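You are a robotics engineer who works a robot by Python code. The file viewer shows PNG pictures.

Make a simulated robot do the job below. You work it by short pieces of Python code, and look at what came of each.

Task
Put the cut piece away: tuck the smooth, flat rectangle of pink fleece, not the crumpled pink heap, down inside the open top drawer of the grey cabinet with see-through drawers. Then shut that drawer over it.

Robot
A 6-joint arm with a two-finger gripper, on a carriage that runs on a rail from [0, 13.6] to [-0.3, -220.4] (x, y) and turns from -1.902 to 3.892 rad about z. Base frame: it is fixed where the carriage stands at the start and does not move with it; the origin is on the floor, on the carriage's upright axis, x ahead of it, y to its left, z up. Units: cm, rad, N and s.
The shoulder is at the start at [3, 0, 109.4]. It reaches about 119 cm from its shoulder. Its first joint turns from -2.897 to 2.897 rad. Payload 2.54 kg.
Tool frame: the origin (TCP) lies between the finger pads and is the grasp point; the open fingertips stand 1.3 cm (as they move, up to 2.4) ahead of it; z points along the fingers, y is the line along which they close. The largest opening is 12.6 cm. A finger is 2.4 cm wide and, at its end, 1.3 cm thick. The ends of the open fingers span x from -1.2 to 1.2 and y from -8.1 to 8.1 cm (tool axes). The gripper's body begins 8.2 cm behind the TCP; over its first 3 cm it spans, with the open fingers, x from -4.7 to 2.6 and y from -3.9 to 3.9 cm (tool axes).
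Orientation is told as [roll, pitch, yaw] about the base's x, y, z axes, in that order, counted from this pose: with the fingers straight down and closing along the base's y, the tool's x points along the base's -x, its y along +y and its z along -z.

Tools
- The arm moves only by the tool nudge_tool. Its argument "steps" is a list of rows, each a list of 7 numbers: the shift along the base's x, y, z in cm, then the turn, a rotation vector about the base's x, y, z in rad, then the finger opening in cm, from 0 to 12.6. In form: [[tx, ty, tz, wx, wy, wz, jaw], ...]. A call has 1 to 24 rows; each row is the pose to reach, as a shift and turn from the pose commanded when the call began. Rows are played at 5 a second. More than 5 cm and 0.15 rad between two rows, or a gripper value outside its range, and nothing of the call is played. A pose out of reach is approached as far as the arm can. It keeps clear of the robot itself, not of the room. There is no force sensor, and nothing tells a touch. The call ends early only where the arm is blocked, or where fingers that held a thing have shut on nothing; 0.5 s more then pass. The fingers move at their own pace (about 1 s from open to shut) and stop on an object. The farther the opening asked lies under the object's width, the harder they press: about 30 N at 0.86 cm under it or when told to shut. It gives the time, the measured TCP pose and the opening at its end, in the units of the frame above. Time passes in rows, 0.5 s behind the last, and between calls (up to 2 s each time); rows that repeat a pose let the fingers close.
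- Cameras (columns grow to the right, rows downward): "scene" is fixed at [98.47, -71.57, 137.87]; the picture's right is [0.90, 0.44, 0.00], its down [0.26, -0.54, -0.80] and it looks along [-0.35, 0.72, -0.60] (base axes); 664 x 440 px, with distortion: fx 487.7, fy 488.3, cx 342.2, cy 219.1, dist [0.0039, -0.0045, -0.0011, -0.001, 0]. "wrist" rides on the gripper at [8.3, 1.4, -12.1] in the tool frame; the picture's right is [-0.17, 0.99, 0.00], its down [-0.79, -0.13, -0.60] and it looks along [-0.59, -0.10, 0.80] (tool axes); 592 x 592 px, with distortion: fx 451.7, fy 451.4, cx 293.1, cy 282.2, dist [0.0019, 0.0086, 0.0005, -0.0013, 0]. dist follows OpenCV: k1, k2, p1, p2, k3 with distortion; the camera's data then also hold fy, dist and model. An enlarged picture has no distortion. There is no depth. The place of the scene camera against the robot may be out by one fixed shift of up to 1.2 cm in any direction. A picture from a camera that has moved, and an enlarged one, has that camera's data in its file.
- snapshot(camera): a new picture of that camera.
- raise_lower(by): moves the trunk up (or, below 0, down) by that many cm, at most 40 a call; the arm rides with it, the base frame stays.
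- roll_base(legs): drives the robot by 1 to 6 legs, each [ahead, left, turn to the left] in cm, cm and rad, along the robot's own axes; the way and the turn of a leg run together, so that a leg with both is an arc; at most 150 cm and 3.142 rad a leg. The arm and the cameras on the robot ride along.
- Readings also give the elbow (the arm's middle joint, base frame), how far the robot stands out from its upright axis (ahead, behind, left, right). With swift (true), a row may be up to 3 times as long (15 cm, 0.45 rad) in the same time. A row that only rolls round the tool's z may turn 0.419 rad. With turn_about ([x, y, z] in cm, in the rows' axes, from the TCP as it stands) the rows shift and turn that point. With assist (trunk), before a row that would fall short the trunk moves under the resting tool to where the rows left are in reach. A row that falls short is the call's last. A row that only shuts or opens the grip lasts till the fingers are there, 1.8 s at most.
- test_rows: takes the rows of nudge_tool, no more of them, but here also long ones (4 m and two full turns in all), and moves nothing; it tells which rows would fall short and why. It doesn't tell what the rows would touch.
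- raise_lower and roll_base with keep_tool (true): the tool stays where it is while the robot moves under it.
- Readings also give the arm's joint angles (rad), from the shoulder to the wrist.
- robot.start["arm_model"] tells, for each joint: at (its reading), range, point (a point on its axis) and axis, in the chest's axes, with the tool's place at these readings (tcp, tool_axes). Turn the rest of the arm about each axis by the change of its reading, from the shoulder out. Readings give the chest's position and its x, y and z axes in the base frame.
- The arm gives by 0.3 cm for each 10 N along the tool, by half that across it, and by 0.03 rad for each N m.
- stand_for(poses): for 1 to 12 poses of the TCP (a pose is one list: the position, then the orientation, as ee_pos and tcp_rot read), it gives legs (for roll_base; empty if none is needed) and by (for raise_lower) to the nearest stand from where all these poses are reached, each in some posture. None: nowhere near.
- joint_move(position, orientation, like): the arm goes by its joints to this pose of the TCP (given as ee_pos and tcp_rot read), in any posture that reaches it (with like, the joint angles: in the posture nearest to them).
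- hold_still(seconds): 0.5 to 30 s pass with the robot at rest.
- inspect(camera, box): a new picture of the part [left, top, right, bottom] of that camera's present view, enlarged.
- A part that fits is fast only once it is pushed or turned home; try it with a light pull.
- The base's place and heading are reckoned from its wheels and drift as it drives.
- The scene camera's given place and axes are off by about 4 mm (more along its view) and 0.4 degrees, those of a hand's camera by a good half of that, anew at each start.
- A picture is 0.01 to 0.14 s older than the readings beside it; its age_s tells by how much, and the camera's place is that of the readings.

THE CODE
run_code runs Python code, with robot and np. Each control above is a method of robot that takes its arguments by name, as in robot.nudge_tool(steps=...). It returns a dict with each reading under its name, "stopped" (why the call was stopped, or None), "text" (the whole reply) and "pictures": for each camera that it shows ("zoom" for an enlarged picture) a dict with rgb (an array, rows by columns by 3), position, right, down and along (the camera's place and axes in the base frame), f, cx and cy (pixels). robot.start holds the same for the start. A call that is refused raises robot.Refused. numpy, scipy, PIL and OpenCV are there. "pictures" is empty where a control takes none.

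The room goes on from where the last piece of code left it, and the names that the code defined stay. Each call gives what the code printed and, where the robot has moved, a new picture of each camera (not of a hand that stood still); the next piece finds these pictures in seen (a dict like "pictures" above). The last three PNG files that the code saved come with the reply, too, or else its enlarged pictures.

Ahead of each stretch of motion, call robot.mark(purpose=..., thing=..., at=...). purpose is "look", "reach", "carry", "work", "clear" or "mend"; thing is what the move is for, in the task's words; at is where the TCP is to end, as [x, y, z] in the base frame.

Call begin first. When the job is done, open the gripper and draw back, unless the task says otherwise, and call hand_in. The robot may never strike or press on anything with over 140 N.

Request:
begin()

```text
The code runs in /workdir/runs/start0.
clock: 0.0
ee_pos: [47.12, -29.42, 104.65]
tcp_rot: [0.0, -0.001, 0.002]
finger_gap: 12.5
joint angles: [0.586, 0.225, 0.0, 2.215, 0.0, 1.571, -0.586]
elbow: [11.2, -5.42, 152.89]
trunk travel left (down, up): [-31.5, 17.5]
robot x, y, heading: [-0.06, 0.04, 0.006]
stands out: [52.4, 23.8, 36.6, 243.4]
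chest position: [-0.09, -0.03, 109.5]
chest axes: [[1.0, 0.0, 0.0], [0.0, 1.0, 0.0], [0.0, 0.0, 1.0]]
at 0 s; pictures: scene, wrist
```

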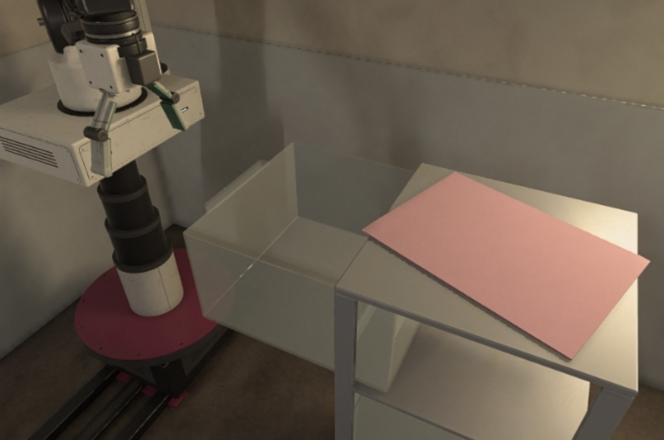

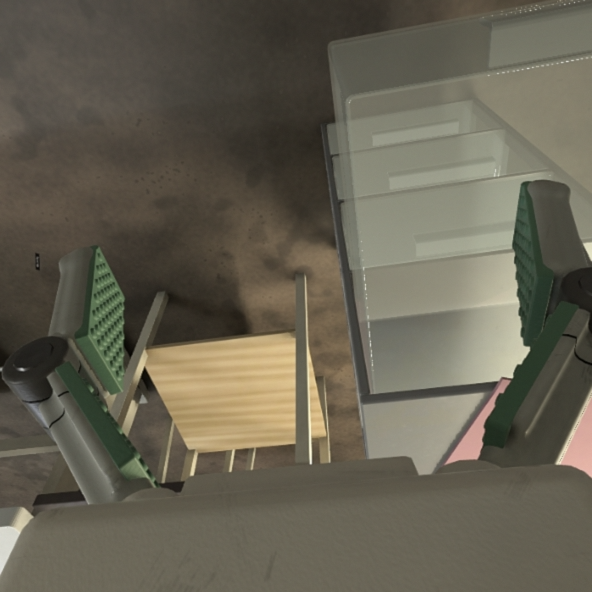

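```python
import json
from PIL import Image
def show(d):
    for k,v in d.items():
        if k=='pictures':
            for c,p in v.items():
                print(c,{a:(b.shape if a=='rgb' else b) for a,b in p.items()})
        else: print(k,v)
show(robot.start)
r=robot.inspect(camera='scene',box=[332,110,664,400]); show(r)
r=robot.inspect(camera='scene',box=[160,110,460,400])
r=robot.inspect(camera='scene',box=[0,0,664,440])
```

```text
stopped None
text clock: 0.0
ee_pos: [47.12, -29.42, 104.65]
tcp_rot: [0.0, -0.001, 0.002]
finger_gap: 12.5
joint angles: [0.586, 0.225, 0.0, 2.215, 0.0, 1.571, -0.586]
elbow: [11.2, -5.42, 152.89]
trunk travel left (down, up): [-31.5, 17.5]
robot x, y, heading: [-0.06, 0.04, 0.006]
stands out: [52.4, 23.8, 36.6, 243.4]
chest position: [-0.09, -0.03, 109.5]
chest axes: [[1.0, 0.0, 0.0], [0.0, 1.0, 0.0], [0.0, 0.0, 1.0]]
clock 0.0
ee_pos [47.12, -29.42, 104.65]
tcp_rot [0.0, -0.001, 0.002]
finger_gap 12.5
joint angles [0.586, 0.225, 0.0, 2.215, 0.0, 1.571, -0.586]
elbow [11.2, -5.42, 152.89]
trunk travel left (down, up) [-31.5, 17.5]
robot x, y, heading [-0.06, 0.04, 0.006]
stands out [52.4, 23.8, 36.6, 243.4]
chest position [-0.09, -0.03, 109.5]
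chest axes [[1.0, 0.0, 0.0], [0.0, 1.0, 0.0], [0.0, 0.0, 1.0]]
scene {'position': array([ 98.47, -71.57, 137.87]), 'right': array([0.9003, 0.4352, 0.    ]), 'down': array([ 0.2606, -0.5392, -0.8008]), 'along': array([-0.3485,  0.721 , -0.5989]), 'f': 487.7, 'cx': 342.2, 'cy': 219.1, 'fy': 488.3, 'dist': array([ 0.0039, -0.0045, -0.0011, -0.001 ,  0.    ]), 'model': 'radial', 'age_s': 0.089, 'rgb': (440, 664, 3)}
wrist {'position': array([ 38.87, -27.87, 116.76]), 'right': array([ 1.676e-01,  9.859e-01, -7.000e-04]), 'down': array([ 0.7908, -0.1341,  0.5972]), 'along': array([ 0.5886, -0.1006, -0.8021]), 'f': 451.7, 'cx': 293.1, 'cy': 282.2, 'fy': 451.4, 'dist': array([ 0.0019,  0.0086,  0.0005, -0.0013,  0.    ]), 'model': 'radial', 'age_s': 0.088, 'rgb': (592, 592, 3)}
arm_model {'at': [0.58713, 0.2255, 0.0, 2.21412, -0.00052, 1.57027, -0.58695], 'range': [[-2.86234, 2.86234], [-0.90757, 1.46608], [0.0, 0.0], [0.48869, 2.9147], [-2.86234, 2.86234], [-2.00713, 2.00713], [-3.00197, 3.00197]], 'point': [[3.0, 0.0, -17.8], [3.0, 0.0, 0.0], [5.5, -1.66, 13.08], [11.33, -5.54, 43.59], [38.82, -23.84, 18.83], [47.15, -29.38, 18.83], [47.15, -29.38, 12.33]], 'axis': [[0.0, 0.0, -1.0], [0.0, 0.0, 0.0], [0.0, 0.0, 0.0], [0.0, 0.0, 0.0], [0.8325, -0.554, 0.0], [0.554, 0.8325, -0.0005], [0.0001, -0.0006, -1.0]], 'slides': [False, False, False, False, False, False, False], 'tcp': [47.15, -29.39, -4.74], 'tool_axes': [[-1.0, 0.0002, -0.0001], [0.0001, 1.0, -0.0006], [0.0001, -0.0006, -1.0]]}
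stopped None
text 1.52 times; it has an f, cx and cy of its own
1.52 times; it has an f, cx and cy of its own 
zoom {'position': array([ 98.47, -71.57, 137.87]), 'right': array([0.9003, 0.4352, 0.    ]), 'down': array([ 0.2606, -0.5392, -0.8008]), 'along': array([-0.3485,  0.721 , -0.5989]), 'f': 740.5, 'cx': 143.7, 'cy': 165.2, 'age_s': 0.089, 'rgb': (441, 664, 3)}
at 0 s; pictures: 002_zoom.png, 003_zoom.png, 004_zoom.png
```

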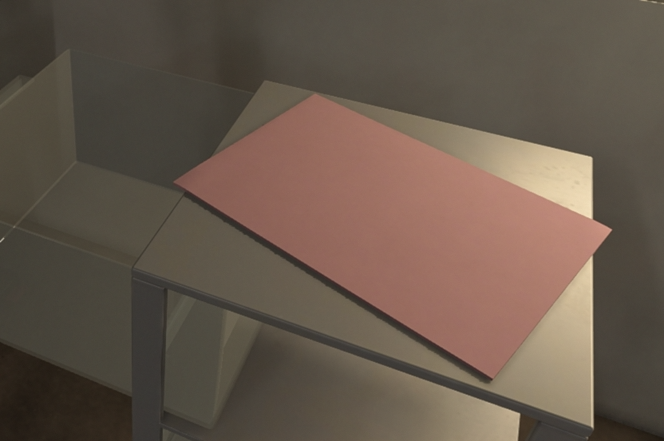

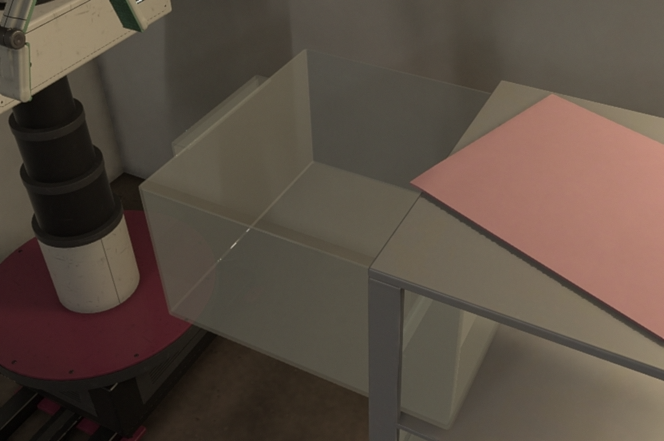

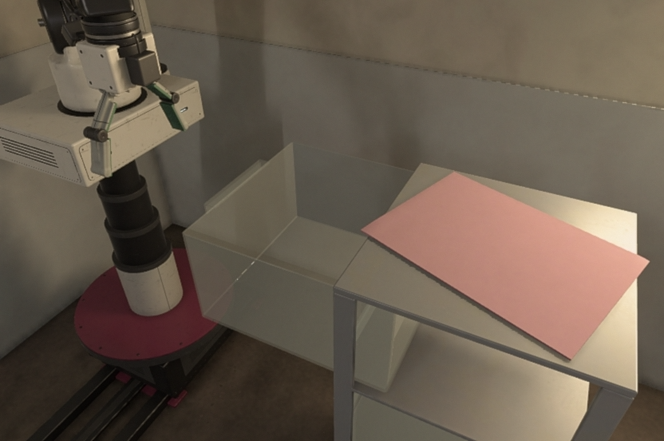

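```python
import cv2
def ray(p,u,v):
    if 'dist' in p and p.get('dist') is not None:
        K=np.array([[p['f'],0,p['cx']],[0,p.get('fy',p['f']),p['cy']],[0,0,1]])
        x,y=cv2.undistortPoints(np.array([[[u,v]]],float),K,np.array(p['dist'],float))[0,0]
    else:
        x=(u-p['cx'])/p['f']; y=(v-p['cy'])/p.get('fy',p['f'])
    d=np.array(p['along'])+x*np.array(p['right'])+y*np.array(p['down'])
    return np.array(p['position'],float),d/np.linalg.norm(d)
def tri(*rs):
    A=np.zeros((3,3));b=np.zeros(3)
    for o,d in rs:
        M=np.eye(3)-np.outer(d,d);A+=M;b+=M@o
    X=np.linalg.solve(A,b)
    return X,[float(np.linalg.norm(np.cross(X-o,d))) for o,d in rs]
def onz(p,u,v,z):
    o,d=ray(p,u,v); return o+d*(z-o[2])/d[2]
def proj(p,X):
    X=np.array(X,float)-p['position']
    c=np.array([X@p['right'],X@p['down'],X@p['along']])
    if 'dist' in p:
        K=np.array([[p['f'],0,p['cx']],[0,p.get('fy',p['f']),p['cy']],[0,0,1]])
        return cv2.projectPoints(c[None],np.zeros(3),np.zeros(3),K,np.array(p['dist'],float))[0][0,0]
    return np.array([p['cx']+p['f']*c[0]/c[2],p['cy']+p['f']*c[1]/c[2]])
def zoom(cam,box,name=None,gain=1.0):
    p=robot.inspect(camera=cam,box=box)['pictures']['zoom']
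    if name:
        Image.fromarray(np.clip(p['rgb'].astype(float)*gain,0,255).astype(np.uint8)).save(name)
    return p
np.set_printoptions(precision=2,suppress=True)
S0=robot.start['pictures']['scene'];W0=robot.start['pictures']['wrist']
w1=zoom('wrist',[330,300,550,520],'a.png',1.3)
w2=zoom('wrist',[300,0,592,292],'b.png',1.3)
s1=zoom('scene',[290,200,440,320],'c.png',1.6)
```

```text
at 0 s; pictures: a.png, b.png, c.png
```

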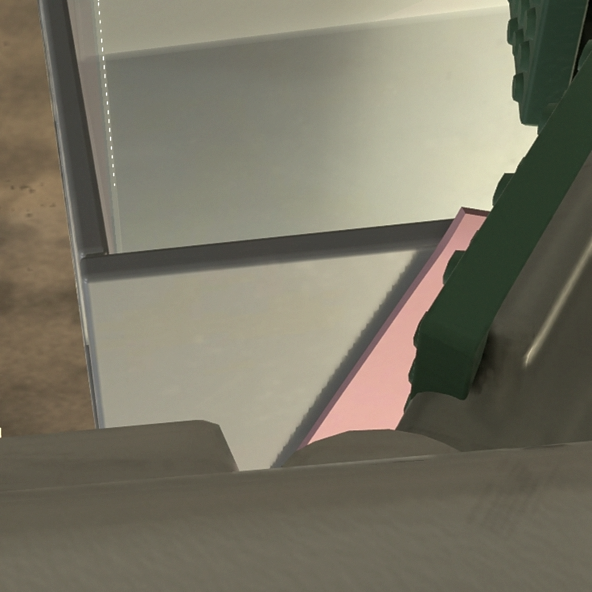

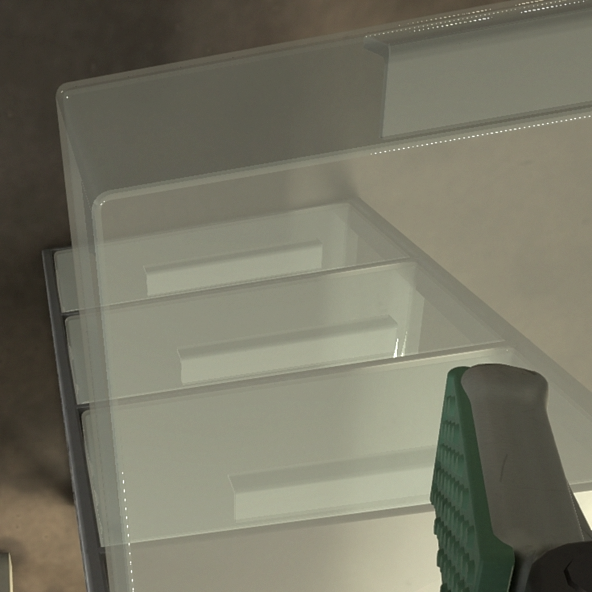

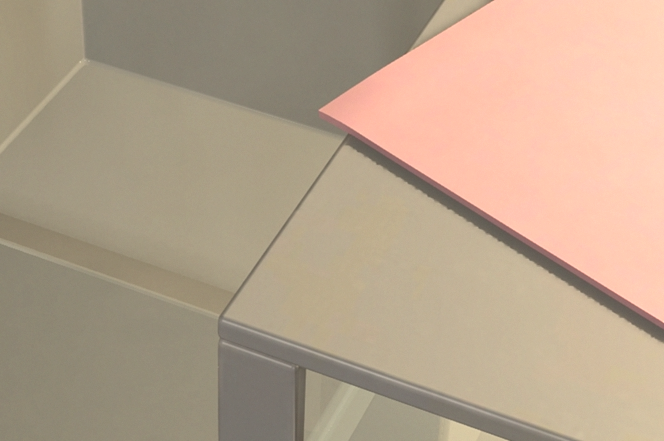

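```python
print('cab corner',tri(ray(w1,85,279),ray(s1,220,317)))
print('fleece corner',tri(ray(w1,464,213),ray(s1,319,110)))
s2=zoom('scene',[160,130,340,330],'a.png',1.8)
s3=zoom('scene',[540,180,664,400],'b.png',1.3)
s4=zoom('scene',[380,140,500,220],'c.png',1.5)
print(tri(ray(w2,94,196),ray(S0,184,233)), tri(ray(w2,57,86),ray(S0,204,317)))
```

```text
cab corner (array([ 75.64, -27.14,  88.36]), [0.19235681119887563, 0.19235681119887826])
fleece corner (array([ 73.98, -13.95,  88.64]), [0.24081395113198364, 0.24081395113197748])
(array([ 46.94, -25.76,  87.28]), [0.13445675635853152, 0.13445675635852064]) (array([ 46.97, -25.78,  66.89]), [0.021688564970821254, 0.021688564970836474])
at 0 s; pictures: a.png, b.png, c.png
```

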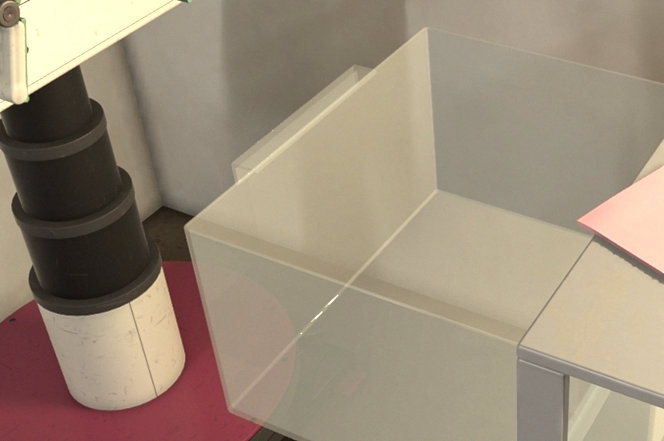

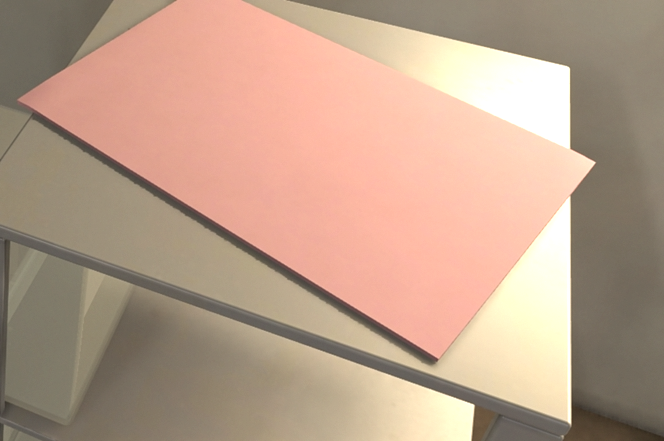

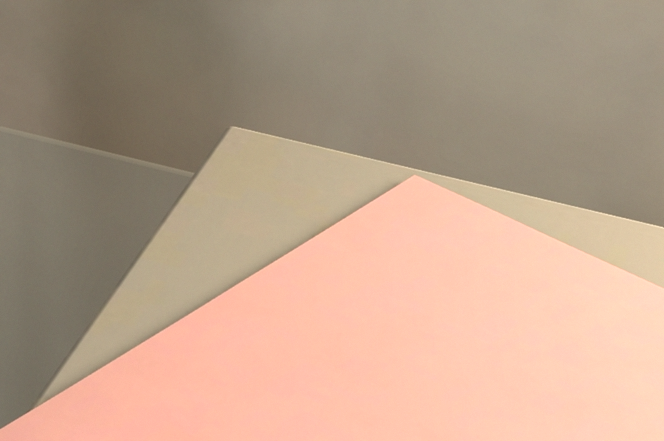

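```python
zt=88.4
for n,p,u,v,z in [('cab FR',s1,220,317,zt),('cab FL',s4,232,126,zt),('cab BL',s3,569,66,zt),('cab BR',s3,570,424,zt),
  ('fl A',s1,319,110,88.64),('fl B',s4,415,175,89),('fl C',s3,595,162,88.8),('fl D',s3,439,358,89),
  ('dr FR',s2,185,225,87.2),('dr FL',s2,426,27,87.2),('dr R at cab',s2,522,340,87.2),('dr L at cab',s4,192,173,87.2),
  ('dr bot FL',s2,436,190,67.2),('dr bot FR',s2,231,411,66.9),('dr bot BR',S0,386,392,66.9)]:
    print(n,onz(p,u,v,z))
print(tri(ray(w2,385,137),ray(s2,232,165)))
print(tri(ray(w2,389,52),ray(s2,236,182)))
s5=zoom('scene',[190,150,290,225],'a.png',2)
w3=zoom('wrist',[460,0,592,110],'b.png',1.5)
s6=zoom('scene',[40,0,240,190],'c.png',1.5)
```

```text
cab FR [ 75.69 -26.95  88.4 ]
cab FL [75.89 11.8  88.4 ]
cab BL [114.7   11.63  88.4 ]
cab BR [114.71 -27.12  88.4 ]
fl A [ 73.96 -13.6   88.64]
fl B [82.98 10.34 89.  ]
fl C [116.31  -1.82  88.8 ]
fl D [107.39 -26.08  89.  ]
dr FR [ 46.66 -25.44  87.2 ]
dr FL [46.99 10.01 87.2 ]
dr R at cab [ 75.19 -25.39  87.2 ]
dr L at cab [75.1   9.98 87.2 ]
dr bot FL [47.02  9.75 67.2 ]
dr bot FR [ 46.97 -25.73  66.9 ]
dr bot BR [ 84.39 -25.82  66.9 ]
(array([ 46.06, -18.11,  88.36]), [0.5409991042625186, 0.5409991042625372])
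(array([ 44.6 , -16.85,  85.2 ]), [0.32377489525675496, 0.3237748952567409])
at 0 s; pictures: a.png, b.png, c.png
```

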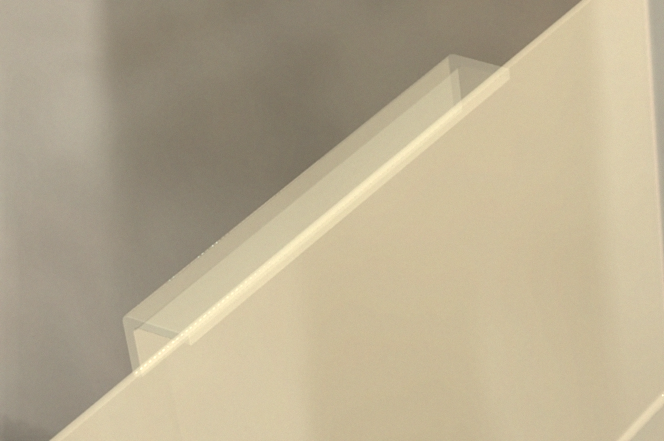

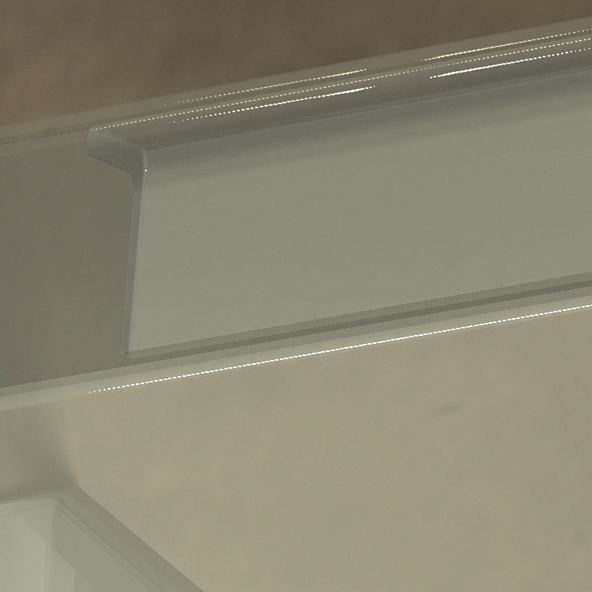

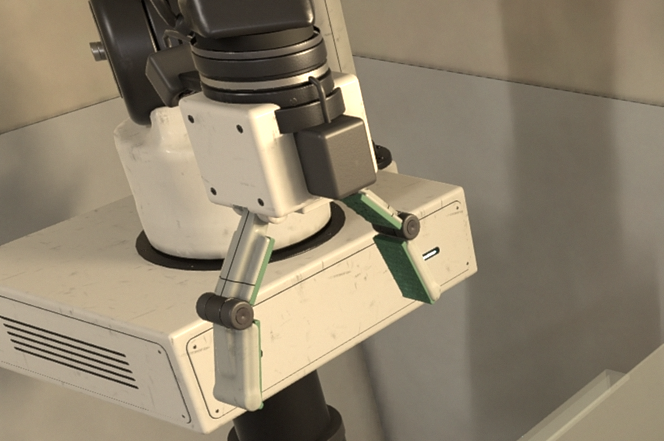

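```python
print('handle outer top',tri(ray(w3,143,172),ray(s5,123,318)),'inner',tri(ray(w3,122,353),ray(s5,185,335)))
print(onz(s5,452,54,84.5))
p0=np.array(robot.start['ee_pos'])
for tgt in ([95.2,-7.8,90.5],[95.2,-7.8,100],[93,-7,90.5],[90,-6,90.5],[90,-7,112],[62,-7.8,115],[62,-7.8,73],[55,-7.8,73]):
    d=np.array(tgt)-p0
    r=robot.test_rows(steps=[[*d,0,0,1.215,6]])
    print(tgt,r['text'])
s7=zoom('scene',[70,60,210,190],'a.png',1.6)
w4=zoom('wrist',[0,230,280,510],'b.png',1.5)
w5=zoom('wrist',[312,170,592,480],'c.png',1.5)
```

```text
handle outer top (array([ 44.51, -17.22,  87.09]), [0.003451499921987361, 0.003451499921983131]) inner (array([ 46.73, -17.19,  87.03]), [0.09738769903281193, 0.09738769903281866])
[41.86  4.54 84.5 ]
[95.2, -7.8, 90.5] every row is in reach
[95.2, -7.8, 100] every row is in reach
[93, -7, 90.5] every row is in reach
[90, -6, 90.5] every row is in reach
[90, -7, 112] every row is in reach
[62, -7.8, 115] every row is in reach
[62, -7.8, 73] every row is in reach
[55, -7.8, 73] would fall short: row 1 (row 1: joint 3 at its end (1 is at the shoulder); short by 3.7 cm and 0.122 rad; the last pose is in reach with the trunk moved by -5.0 cm; with assist the robot looks for a place from which the rows are in reach)
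at 0 s; pictures: scene, wrist, a.png, b.png, c.png
```

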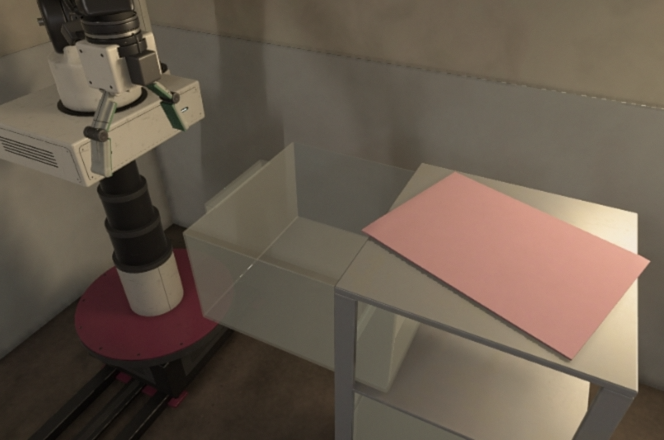

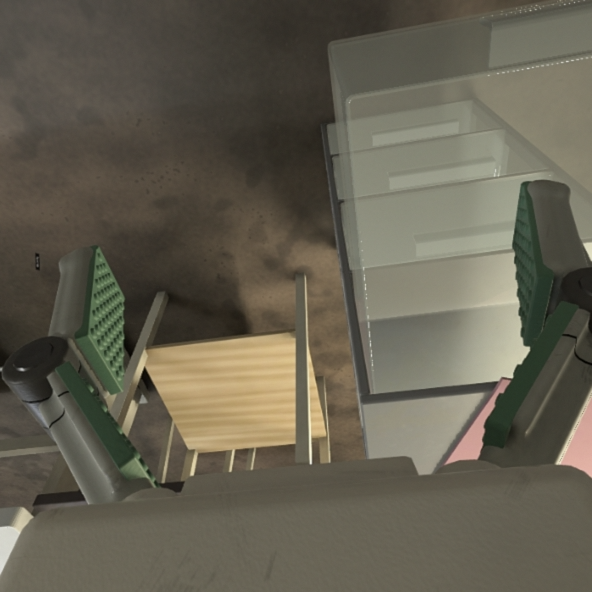

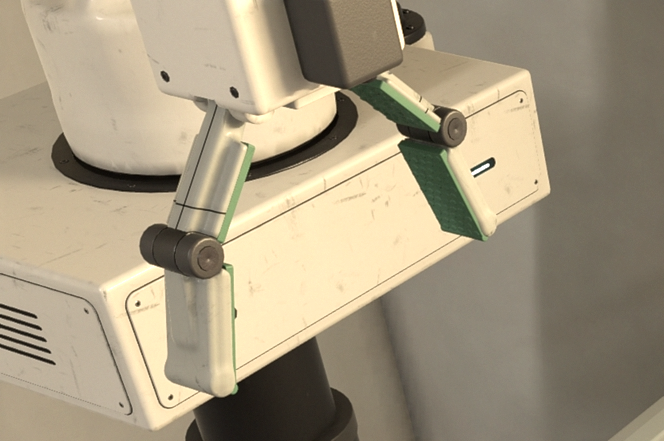

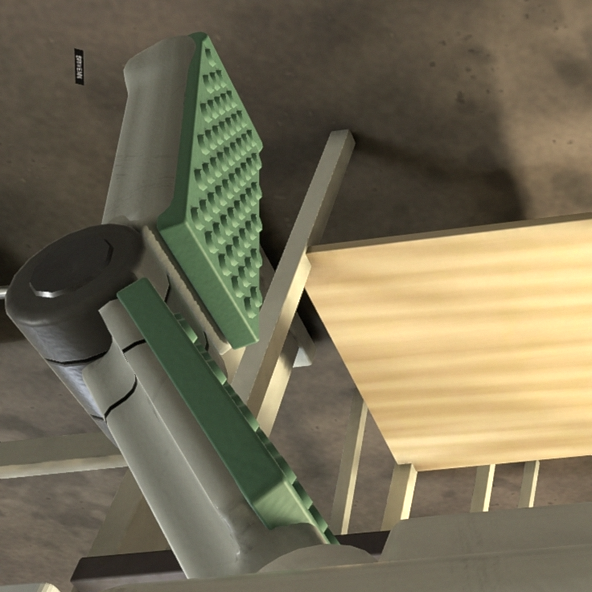

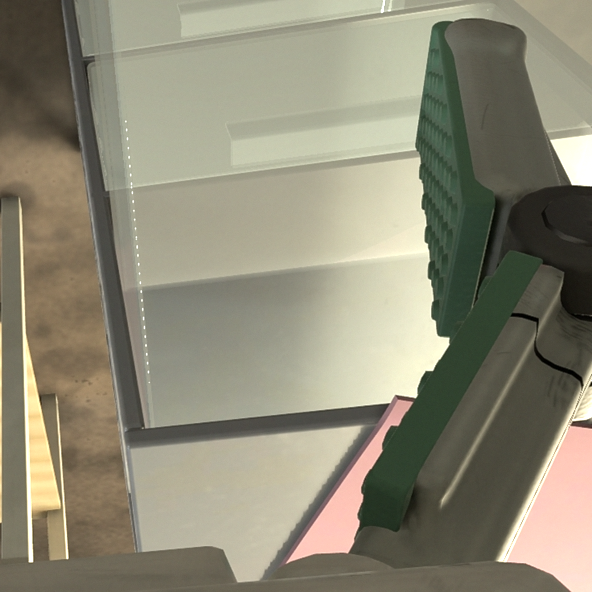

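```python
for n,a,b in [('L far',ray(w4,260,148),ray(s7,238,392)),('R far',ray(w5,417,146),ray(s7,484,240)),('R near',ray(w5,436,22),ray(s7,443,231)),
              ('R far top',ray(w5,440,336),ray(s7,440,148)),('R near top',ray(w5,470,205),ray(s7,398,144)),('L far top',ray(w4,257,343),ray(s7,233,265))]:
    X,e=tri(a,b);print(n,X-p0,e)
def onx(p,u,v,x):
    o,d=ray(p,u,v); return o+d*(x-o[0])/d[0]
print('joint L',onx(s7,208,258,p0[0]+1.4)-p0,'R',onx(s7,454,128,p0[0]+1.4)-p0)
print('joint L w',onx(w4,72,265,p0[0]-1.4)-p0)
print('prox pad L',onx(s7,253,146,p0[0]+1.1)-p0,onx(s7,224,240,p0[0]+1.1)-p0)
print('tips w',onx(w4,205,33,p0[0]-1.1)-p0,onx(w5,436,22,p0[0]-1.1)-p0,onx(w4,260,148,p0[0]+1.1)-p0,onx(w5,417,146,p0[0]+1.1)-p0)
```

```text
L far [ 0.71 -6.16 -0.45] [0.04741138995353989, 0.04741138995355278]
R far [ 0.87  7.54 -0.37] [0.25847294776924545, 0.2584729477692363]
R near [-1.45  7.54 -0.4 ] [0.22458995309675425, 0.2245899530967664]
R far top [0.72 6.19 4.3 ] [0.4178893107706742, 0.41788931077066804]
R near top [-1.47  6.15  4.22] [0.2747183744839336, 0.27471837448393754]
L far top [ 0.45 -4.56  4.16] [0.015307160674575257, 0.015307160674570322]
joint L [ 1.4  -6.15  5.41] R [1.4  6.95 5.4 ]
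joint L w [-1.4  -6.02  4.33]
prox pad L [ 1.1  -2.7   8.31] [ 1.1  -5.07  5.57]
tips w [-1.1  -6.61 -1.33] [-1.1   7.75 -1.34] [ 1.1  -6.43 -0.96] [ 1.1   7.55 -0.97]
at 0 s; pictures: none, as the robot has not moved
```

```python
from scipy.spatial.transform import Rotation as Rot, Slerp
from scipy.interpolate import CubicSpline, PchipInterpolator
cmd={'p':p0.copy(),'R':Rot.from_euler('xyz',[0,0,0.0]),'jaw':12.5}
log=[robot.start]
def rows_of(P,Rs,J):
    return [[*map(float,np.array(p)-cmd['p']),*map(float,(R*cmd['R'].inv()).as_rotvec()),float(j)] for p,R,j in zip(P,Rs,J)]
def path(wps,n,ease=0.6):
    # wps: list of (pos,Rot,jaw); smooth path from commanded pose
    P=np.array([cmd['p']]+[w[0] for w in wps],float);Rs=Rot.concatenate([cmd['R']]+[w[1] for w in wps]);J=[cmd['jaw']]+[w[2] for w in wps]
    seg=[max(np.linalg.norm(P[i+1]-P[i])/5,(Rs[i+1]*Rs[i].inv()).magnitude()/0.15,1e-3) for i in range(len(P)-1)]
    s=np.r_[0,np.cumsum(seg)];s/=s[-1]
    t=np.arange(1,n+1)/n; u=np.clip(t-ease*np.sin(2*np.pi*t)/(2*np.pi),0,1)
    return PchipInterpolator(s,P)(u),list(Slerp(s,Rs)(u)),np.interp(u,s,J)
def brief(r):
    print({k:r[k] for k in ('stopped','clock','ee_pos','tcp_rot','finger_gap','joint angles','elbow','chest position') if k in r})
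def play(P,Rs,J,**kw):
    r=robot.nudge_tool(steps=rows_of(P,Rs,J),**kw)
    cmd.update(p=np.array(P[-1],float),R=Rs[-1],jaw=float(J[-1]))
    brief(r); log.append(r)
    if r['stopped']: print(r['text'])
    return r
def test(P,Rs,J):
    Q=np.vstack([cmd['p'],P]);RR=[cmd['R']]+list(Rs)
    print('max step',np.linalg.norm(np.diff(Q,axis=0),axis=1).max(),max((RR[i+1]*RR[i].inv()).magnitude() for i in range(len(Rs))),robot.test_rows(steps=rows_of(P,Rs,J))['text'])
Rz=lambda a:Rot.from_euler('z',a)
robot.mark(purpose='reach',thing='flat rectangle of pink fleece',at=[95.0,-7.8,90.5])
pp=path([([75,-16.8,103],Rz(0.72),9.0)],10)
test(*pp)
r=play(*pp)
print(list(r['pictures']))
```

```text
max step 4.785005146987462 0.11241313705966928 every row is in reach
{'stopped': None, 'clock': 2.6, 'ee_pos': [74.96, -16.86, 103.06], 'tcp_rot': [0.003, 0.005, 0.718], 'finger_gap': 8.95, 'joint angles': [0.229, 0.651, 0.0, 2.032, -0.002, 1.576, -0.946], 'elbow': [29.15, -6.03, 144.85], 'chest position': [-0.1, -0.03, 109.5]}
[]
at 3 s; pictures: scene, wrist
```

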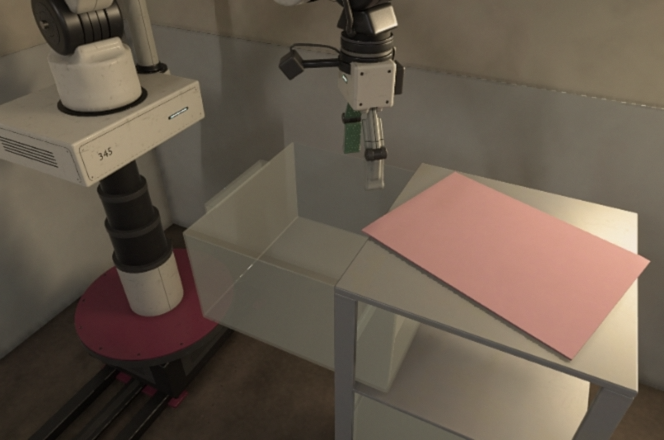

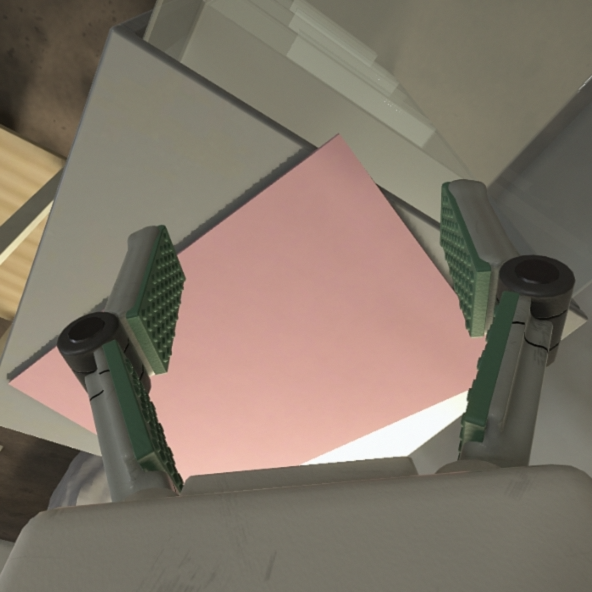

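```python
S1=seen['scene'];W1=seen['wrist']
def crop(p,u,v,h=30):
    return [max(0,u-h),max(0,v-h),min(p['rgb'].shape[1],u+h),min(p['rgb'].shape[0],v+h)]
z1=zoom('wrist',crop(W1,115,30,50));z2=zoom('wrist',crop(W1,338,140,50));z3=zoom('wrist',[0,330,100,430]);z4=zoom('wrist',[492,270,592,370])
Image.fromarray(np.clip(np.vstack([np.hstack([z1['rgb'],z2['rgb']]),np.hstack([z3['rgb'],z4['rgb']])])*1.4,0,255).astype(np.uint8)).save('a.png')
s8=zoom('scene',[300,90,440,200],'b.png',1.6)
z5=zoom('wrist',[100,130,520,400],'c.png',1.3)
```

```text
at 3 s; pictures: a.png, b.png, c.png
```

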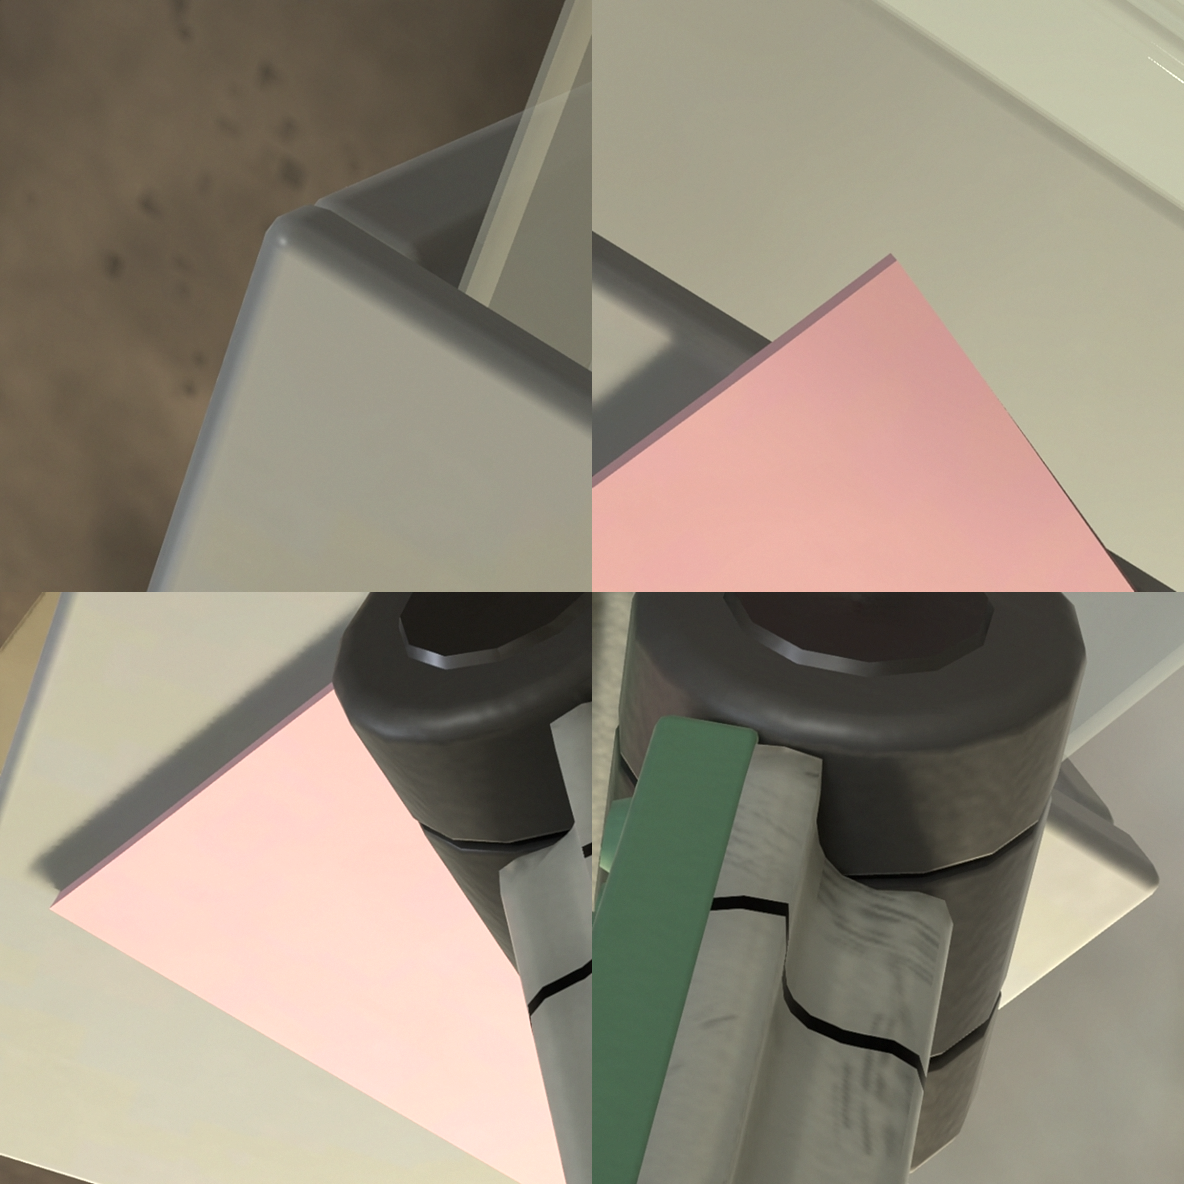

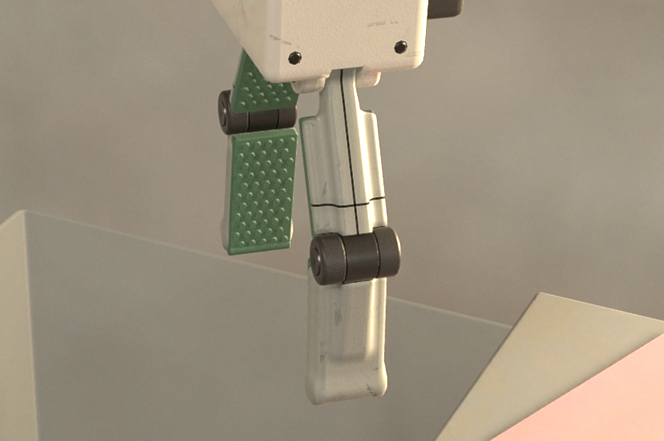

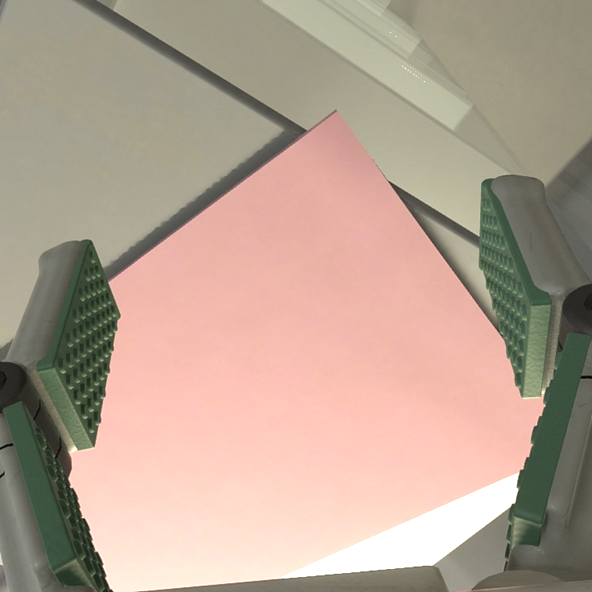

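```python
from scipy.optimize import least_squares
T0=np.diag([-1.,1,-1])
def toolR(r): return Rot.from_euler('xyz',r['tcp_rot']).as_matrix()@T0
poses=[(np.array(r['ee_pos']),toolR(r)) for r in log]
# obs: (name, cam, pose index, picture, u, v)
obs=[('FR','w',0,w1,85,279),('FR','s',0,s1,220,319),('FR','w',1,z1,277,236),
('A','w',0,w1,464,213),('A','s',0,s1,319,110),('A','w',1,z2,897-592,260),
('D','w',1,z3,51,907-592),('D','s',0,s3,439,358),
('FL','w',1,z4,1158-592,886-592),('FL','s',0,s4,232,126),
('H1','w',0,w3,143,172),('H1','s',0,s5,123,318),('H2','w',0,w3,122,353),('H2','s',0,s5,185,335),
('DB','w',0,w2,57,86),('DB','s',0,s2,231,411),('DT','w',0,w2,94,196),('DT','s',0,s2,185,225),
('t0Lf','w',0,w4,260,148),('t0Lf','s',0,s7,238,392),('t0Rf','w',0,w5,417,146),('t0Rf','s',0,s7,484,240),('t0Rn','w',0,w5,436,22),('t0Rn','s',0,s7,443,231),
('t1Rn','w',1,z5,483,180),('t1Rn','s',1,s8,229,254),('t1Rf','w',1,z5,480,265),('t1Rf','s',1,s8,290,248),
('u1Rn','w',1,z5,532,303),('u1Rn','s',1,s8,233,138),('u1Rf','w',1,z5,523,397),('u1Rf','s',1,s8,296,133),
]
def corr(x,cam,k,p,u,v):
    o,d=ray(p,u,v)
    if cam=='s': return o+x[0:3],Rot.from_rotvec(x[3:6]).apply(d)
    R=poses[k][1]; return o+R@x[6:9],Rot.from_rotvec(R@x[9:12]).apply(d)
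def BA(extra=None):
    names=sorted({o[0] for o in obs})
    x0=np.r_[np.zeros(12),np.concatenate([tri(*[ray(*o[3:]) for o in obs if o[0]==n])[0] for n in names])]
    def f(x):
        X=dict(zip(names,x[12:].reshape(-1,3)));res=[x[0:3]/0.7,x[3:6]/0.006,x[6:9]/0.25,x[9:12]/0.004]
        for o in obs:
            c,d=corr(x,*o[1:]);v=X[o[0]]-c;res.append(np.cross(v/np.linalg.norm(v),d)/(0.001+0.05/np.linalg.norm(v)))
        res.append([(X['FR'][2]-X['FL'][2])/0.05])
        tl=lambda n:poses[int(n[1])][1].T@(X[n]-poses[int(n[1])][0])
        for n in names:
            if n[0] in 'tu' and n[-1]=='n' and n[:-1]+'f' in X:
                a,b=tl(n),tl(n[:-1]+'f');res.append([(a[0]+b[0])/0.15,(a[1]-b[1])/0.05,(a[2]-b[2])/0.05])
            if n[:2]=='t0':res.append([(tl(n)[2]-1.25)/0.15])
        return np.concatenate(res)
    s=least_squares(f,x0);x=s.x;X=dict(zip(names,x[12:].reshape(-1,3)))
    sd=np.sqrt(np.diag(np.linalg.inv(s.jac.T@s.jac)))[12:].reshape(-1,3)
    print('cost',s.cost,'scene',x[:3],x[3:6]*57.3,'wrist',x[6:9],x[9:12]*57.3)
    for i,n in enumerate(names): print(n,X[n],sd[i], poses[int(n[1])][1].T@(X[n]-poses[int(n[1])][0]) if n[0] in 'tu' else '')
    return x[:12],X
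cal,X=BA()
print('wrist only',tri(ray(w1,85,279),ray(z1,277,236)),tri(ray(w1,464,213),ray(z2,305,260)))
```

```text
cost 5.287876145678307 scene [-0.23 -0.09 -1.05] [ 0.13 -0.19  0.03] wrist [-0.   -0.16  0.2 ] [ 0.06 -0.07  0.02]
A [ 74.12 -14.23  88.17] [0.16 0.16 0.2 ] 
D [107.25 -26.33  88.36] [0.31 0.25 0.24] 
DB [ 47.16 -25.94  66.1 ] [0.16 0.23 0.33] 
DT [ 47.06 -26.01  86.58] [0.12 0.2  0.21] 
FL [75.94 11.29 87.88] [0.17 0.22 0.19] 
FR [ 75.94 -27.52  87.89] [0.17 0.21 0.19] 
H1 [ 44.65 -17.23  86.18] [0.11 0.19 0.24] 
H2 [ 46.89 -17.26  86.17] [0.11 0.19 0.23] 
t0Lf [ 48.28 -36.07 103.44] [0.12 0.24 0.11] [-1.14 -6.65  1.21]
t0Rf [ 48.27 -22.01 103.44] [0.08 0.18 0.09] [-1.17  7.4   1.21]
t0Rn [ 45.88 -22.01 103.44] [0.08 0.18 0.09] [1.22 7.41 1.21]
t1Rf [ 72.5  -12.21 101.09] [0.13 0.15 0.16] [-1.21  5.12  1.98]
t1Rn [ 70.71 -13.77 101.1 ] [0.13 0.15 0.16] [1.16 5.12 1.98]
u1Rf [ 72.76 -12.56 105.97] [0.13 0.16 0.14] [-1.16  4.69 -2.9 ]
u1Rn [ 71.02 -14.07 105.99] [0.13 0.16 0.14] [ 1.14  4.7  -2.91]
wrist only (array([ 75.8 , -27.35,  88.11]), [0.06648721701454427, 0.06648721701454337]) (array([ 73.92, -14.12,  88.47]), [0.0003539309760445129, 0.00035393097603801324])
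at 3 s; pictures: none, as the robot has not moved
```

```python
pp=path([([91.5,-9.7,98.5],Rz(1.16),7.3),([95.0,-8.2,92.0],Rz(1.22),7.0)],10)
test(*pp)
r=play(*pp)
s9=zoom('scene',[440,170,580,290],'a.png',1.4)
z6=zoom('wrist',[130,130,490,400],'b.png',1.2)
```

```text
max step 3.888414129182495 0.09664358958642967 every row is in reach
{'stopped': None, 'clock': 5.1, 'ee_pos': [94.98, -8.14, 92.0], 'tcp_rot': [0.002, 0.002, 1.222], 'finger_gap': 7.02, 'joint angles': [0.089, 1.225, 0.0, 1.789, -0.002, 1.573, -1.311], 'elbow': [44.83, -3.63, 124.38], 'chest position': [-0.09, -0.03, 109.5]}
at 5 s; pictures: scene, wrist, a.png, b.png
```

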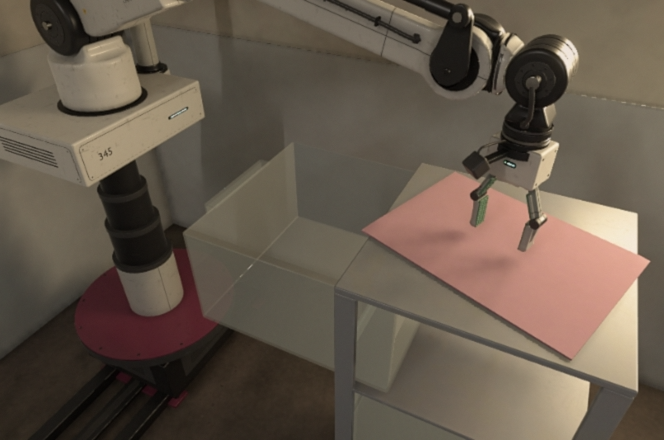

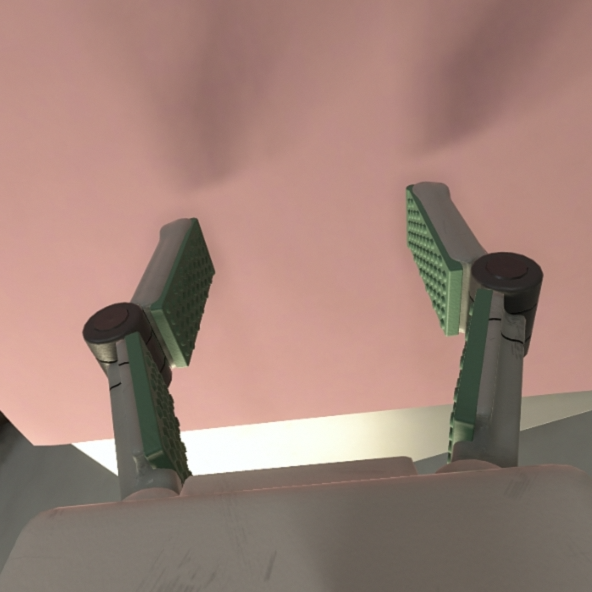

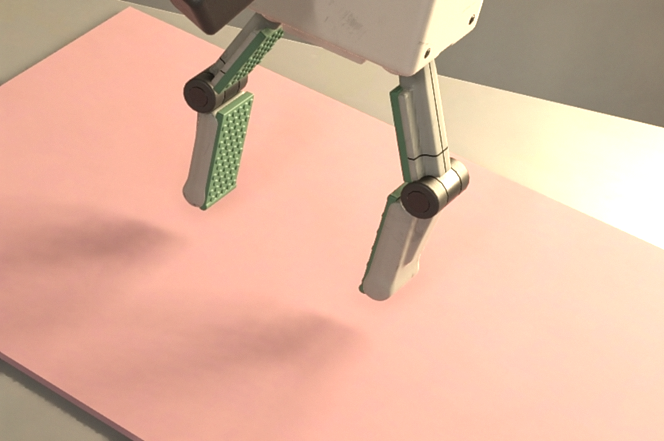

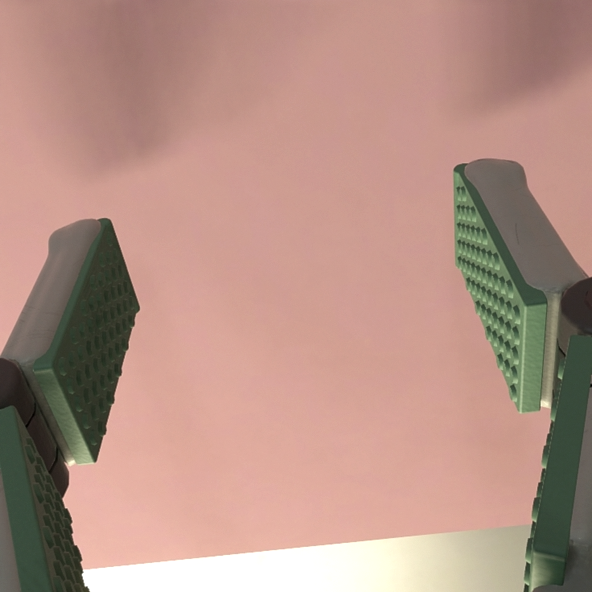

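```python
S2=seen['scene'];W2=seen['wrist']
poses=[(np.array(r['ee_pos']),toolR(r)) for r in log]
obs+=[('t2Rn','w',2,z6,455,166),('t2Rn','s',2,s9,206,210),('t2Rf','w',2,z6,456,264),('t2Rf','s',2,s9,235,188),
('u2Rn','w',2,z6,525,304),('u2Rn','s',2,s9,222,115),('u2Rf','w',2,z6,520,412),('u2Rf','s',2,s9,254,94),
('t2Ln','w',2,z6,108,219),('t2Ln','s',2,s9,360,292),('C','w',2,W2,33,445),('C','s',0,s3,595,162)]
cal,X=BA()
```

```text
cost 8.416865452026938 scene [-0.04 -0.24 -1.08] [ 0.05 -0.01  0.  ] wrist [-0.02 -0.31  0.17] [0.03 0.06 0.08]
A [ 74.18 -14.35  88.06] [0.14 0.15 0.18] 
C [116.17  -2.48  88.11] [0.32 0.2  0.23] 
D [107.33 -26.52  88.26] [0.26 0.21 0.22] 
DB [ 47.07 -26.07  66.04] [0.15 0.21 0.31] 
DT [ 47.02 -26.14  86.56] [0.11 0.18 0.21] 
FL [76.02 11.2  87.79] [0.15 0.21 0.17] 
FR [ 75.99 -27.69  87.79] [0.16 0.18 0.16] 
H1 [ 44.62 -17.35  86.16] [0.1  0.18 0.23] 
H2 [ 46.86 -17.38  86.13] [0.11 0.18 0.22] 
t0Lf [ 48.26 -36.21 103.45] [0.12 0.22 0.11] [-1.12 -6.79  1.2 ]
t0Rf [ 48.28 -22.14 103.43] [0.08 0.16 0.09] [-1.18  7.28  1.22]
t0Rn [ 45.89 -22.14 103.43] [0.08 0.16 0.09] [1.22 7.28 1.22]
t1Rf [ 72.59 -12.3  101.04] [0.12 0.15 0.15] [-1.22  4.99  2.03]
t1Rn [ 70.8  -13.86 101.05] [0.12 0.15 0.15] [1.15 4.99 2.03]
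t2Ln [ 97.84 -10.54  89.72] [0.21 0.14 0.24] [ 1.28 -3.51  2.28]
t2Rf [91.7  -5.71 89.68] [0.16 0.11 0.18] [-1.17  3.91  2.32]
t2Rn [90.88 -7.96 89.69] [0.16 0.1  0.18] [1.23 3.91 2.32]
u1Rf [ 72.86 -12.66 105.94] [0.12 0.15 0.13] [-1.17  4.55 -2.87]
u1Rn [ 71.12 -14.17 105.96] [0.11 0.15 0.14] [ 1.14  4.56 -2.88]
u2Rf [91.59 -5.68 94.57] [0.16 0.11 0.15] [-1.15  4.03 -2.56]
u2Rn [90.8  -7.86 94.57] [0.16 0.11 0.15] [ 1.18  4.03 -2.56]
at 5 s; pictures: none, as the robot has not moved
```

```python
zs=[91.2,90.5,90.25,90.25,90.27,90.3,90.28,90.25,90.25,90.25]
js=[7,7,7,7,5.6,4.0,2.4,0.0,0,0]
r=play([[95,-8.2,z] for z in zs],[Rz(1.22)]*len(zs),js)
s9=zoom('scene',[440,170,580,290],'a.png',1.3)
z6=zoom('wrist',[170,110,450,390],'b.png',1.2)
```

```text
{'stopped': None, 'clock': 13.4, 'ee_pos': [94.96, -8.17, 90.5], 'tcp_rot': [-0.002, 0.002, 1.221], 'finger_gap': 0.43, 'joint angles': [0.087, 1.241, 0.0, 1.813, -0.003, 1.569, -1.309], 'elbow': [45.22, -3.75, 124.15], 'chest position': [-0.13, -0.03, 109.5]}
at 13 s; pictures: scene, wrist, a.png, b.png
```

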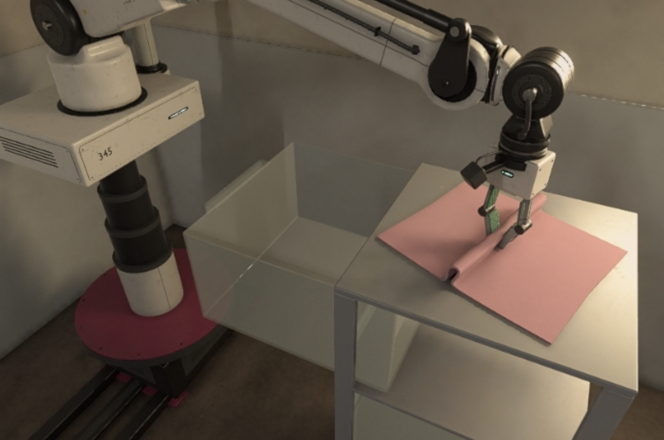

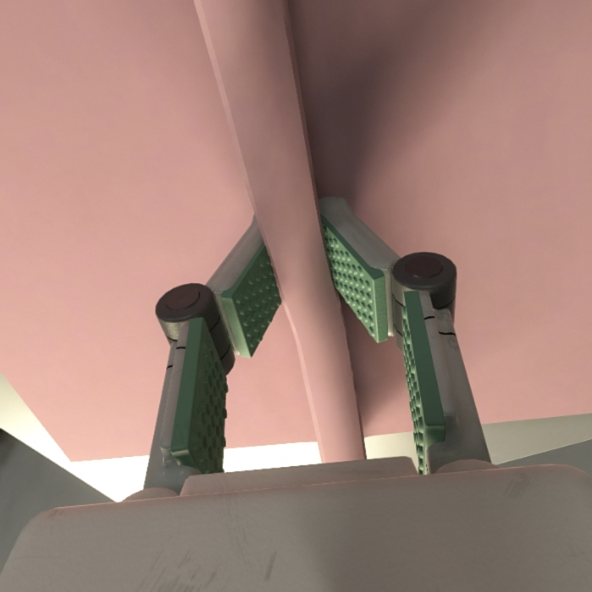

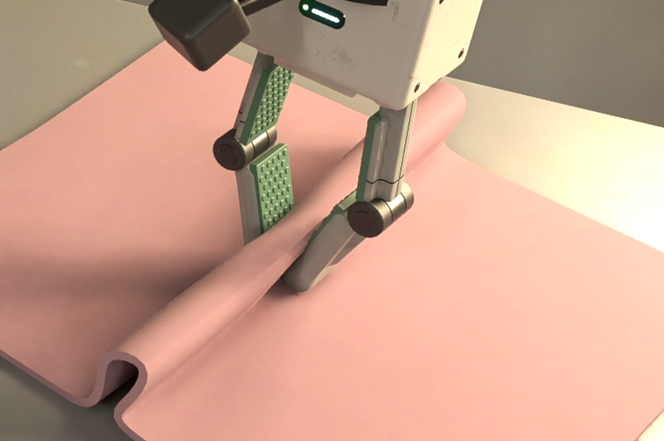

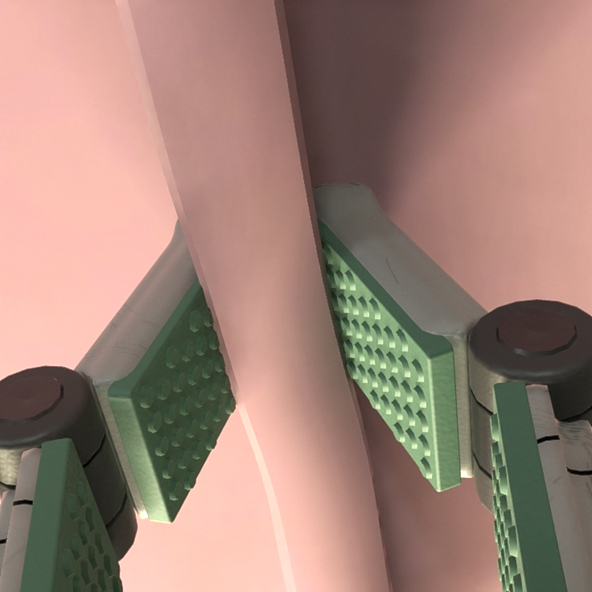

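```python
robot.mark(purpose='carry',thing='flat rectangle of pink fleece',at=[65.5,-8.3,72.5])
pp=path([([93.5,-8.2,102],Rz(1.30),0),([85,-8.3,109],Rz(1.45),0),([64.5,-8.3,107],Rz(np.pi/2),0)],20,ease=0.75)
test(*pp)
r=play(*pp)
s9=zoom('scene',[160,30,460,300],'a.png',1.5)
```

```text
max step 4.101114486859098 0.05143017073066178 every row is in reach
{'stopped': None, 'clock': 18.0, 'ee_pos': [64.42, -8.16, 107.09], 'tcp_rot': [0.003, 0.006, 1.571], 'finger_gap': 0.38, 'joint angles': [0.131, 0.37, 0.0, 2.089, -0.005, 1.573, -1.702], 'elbow': [18.9, -2.33, 151.09], 'chest position': [-0.1, -0.03, 109.5]}
at 18 s; pictures: scene, wrist, a.png
```

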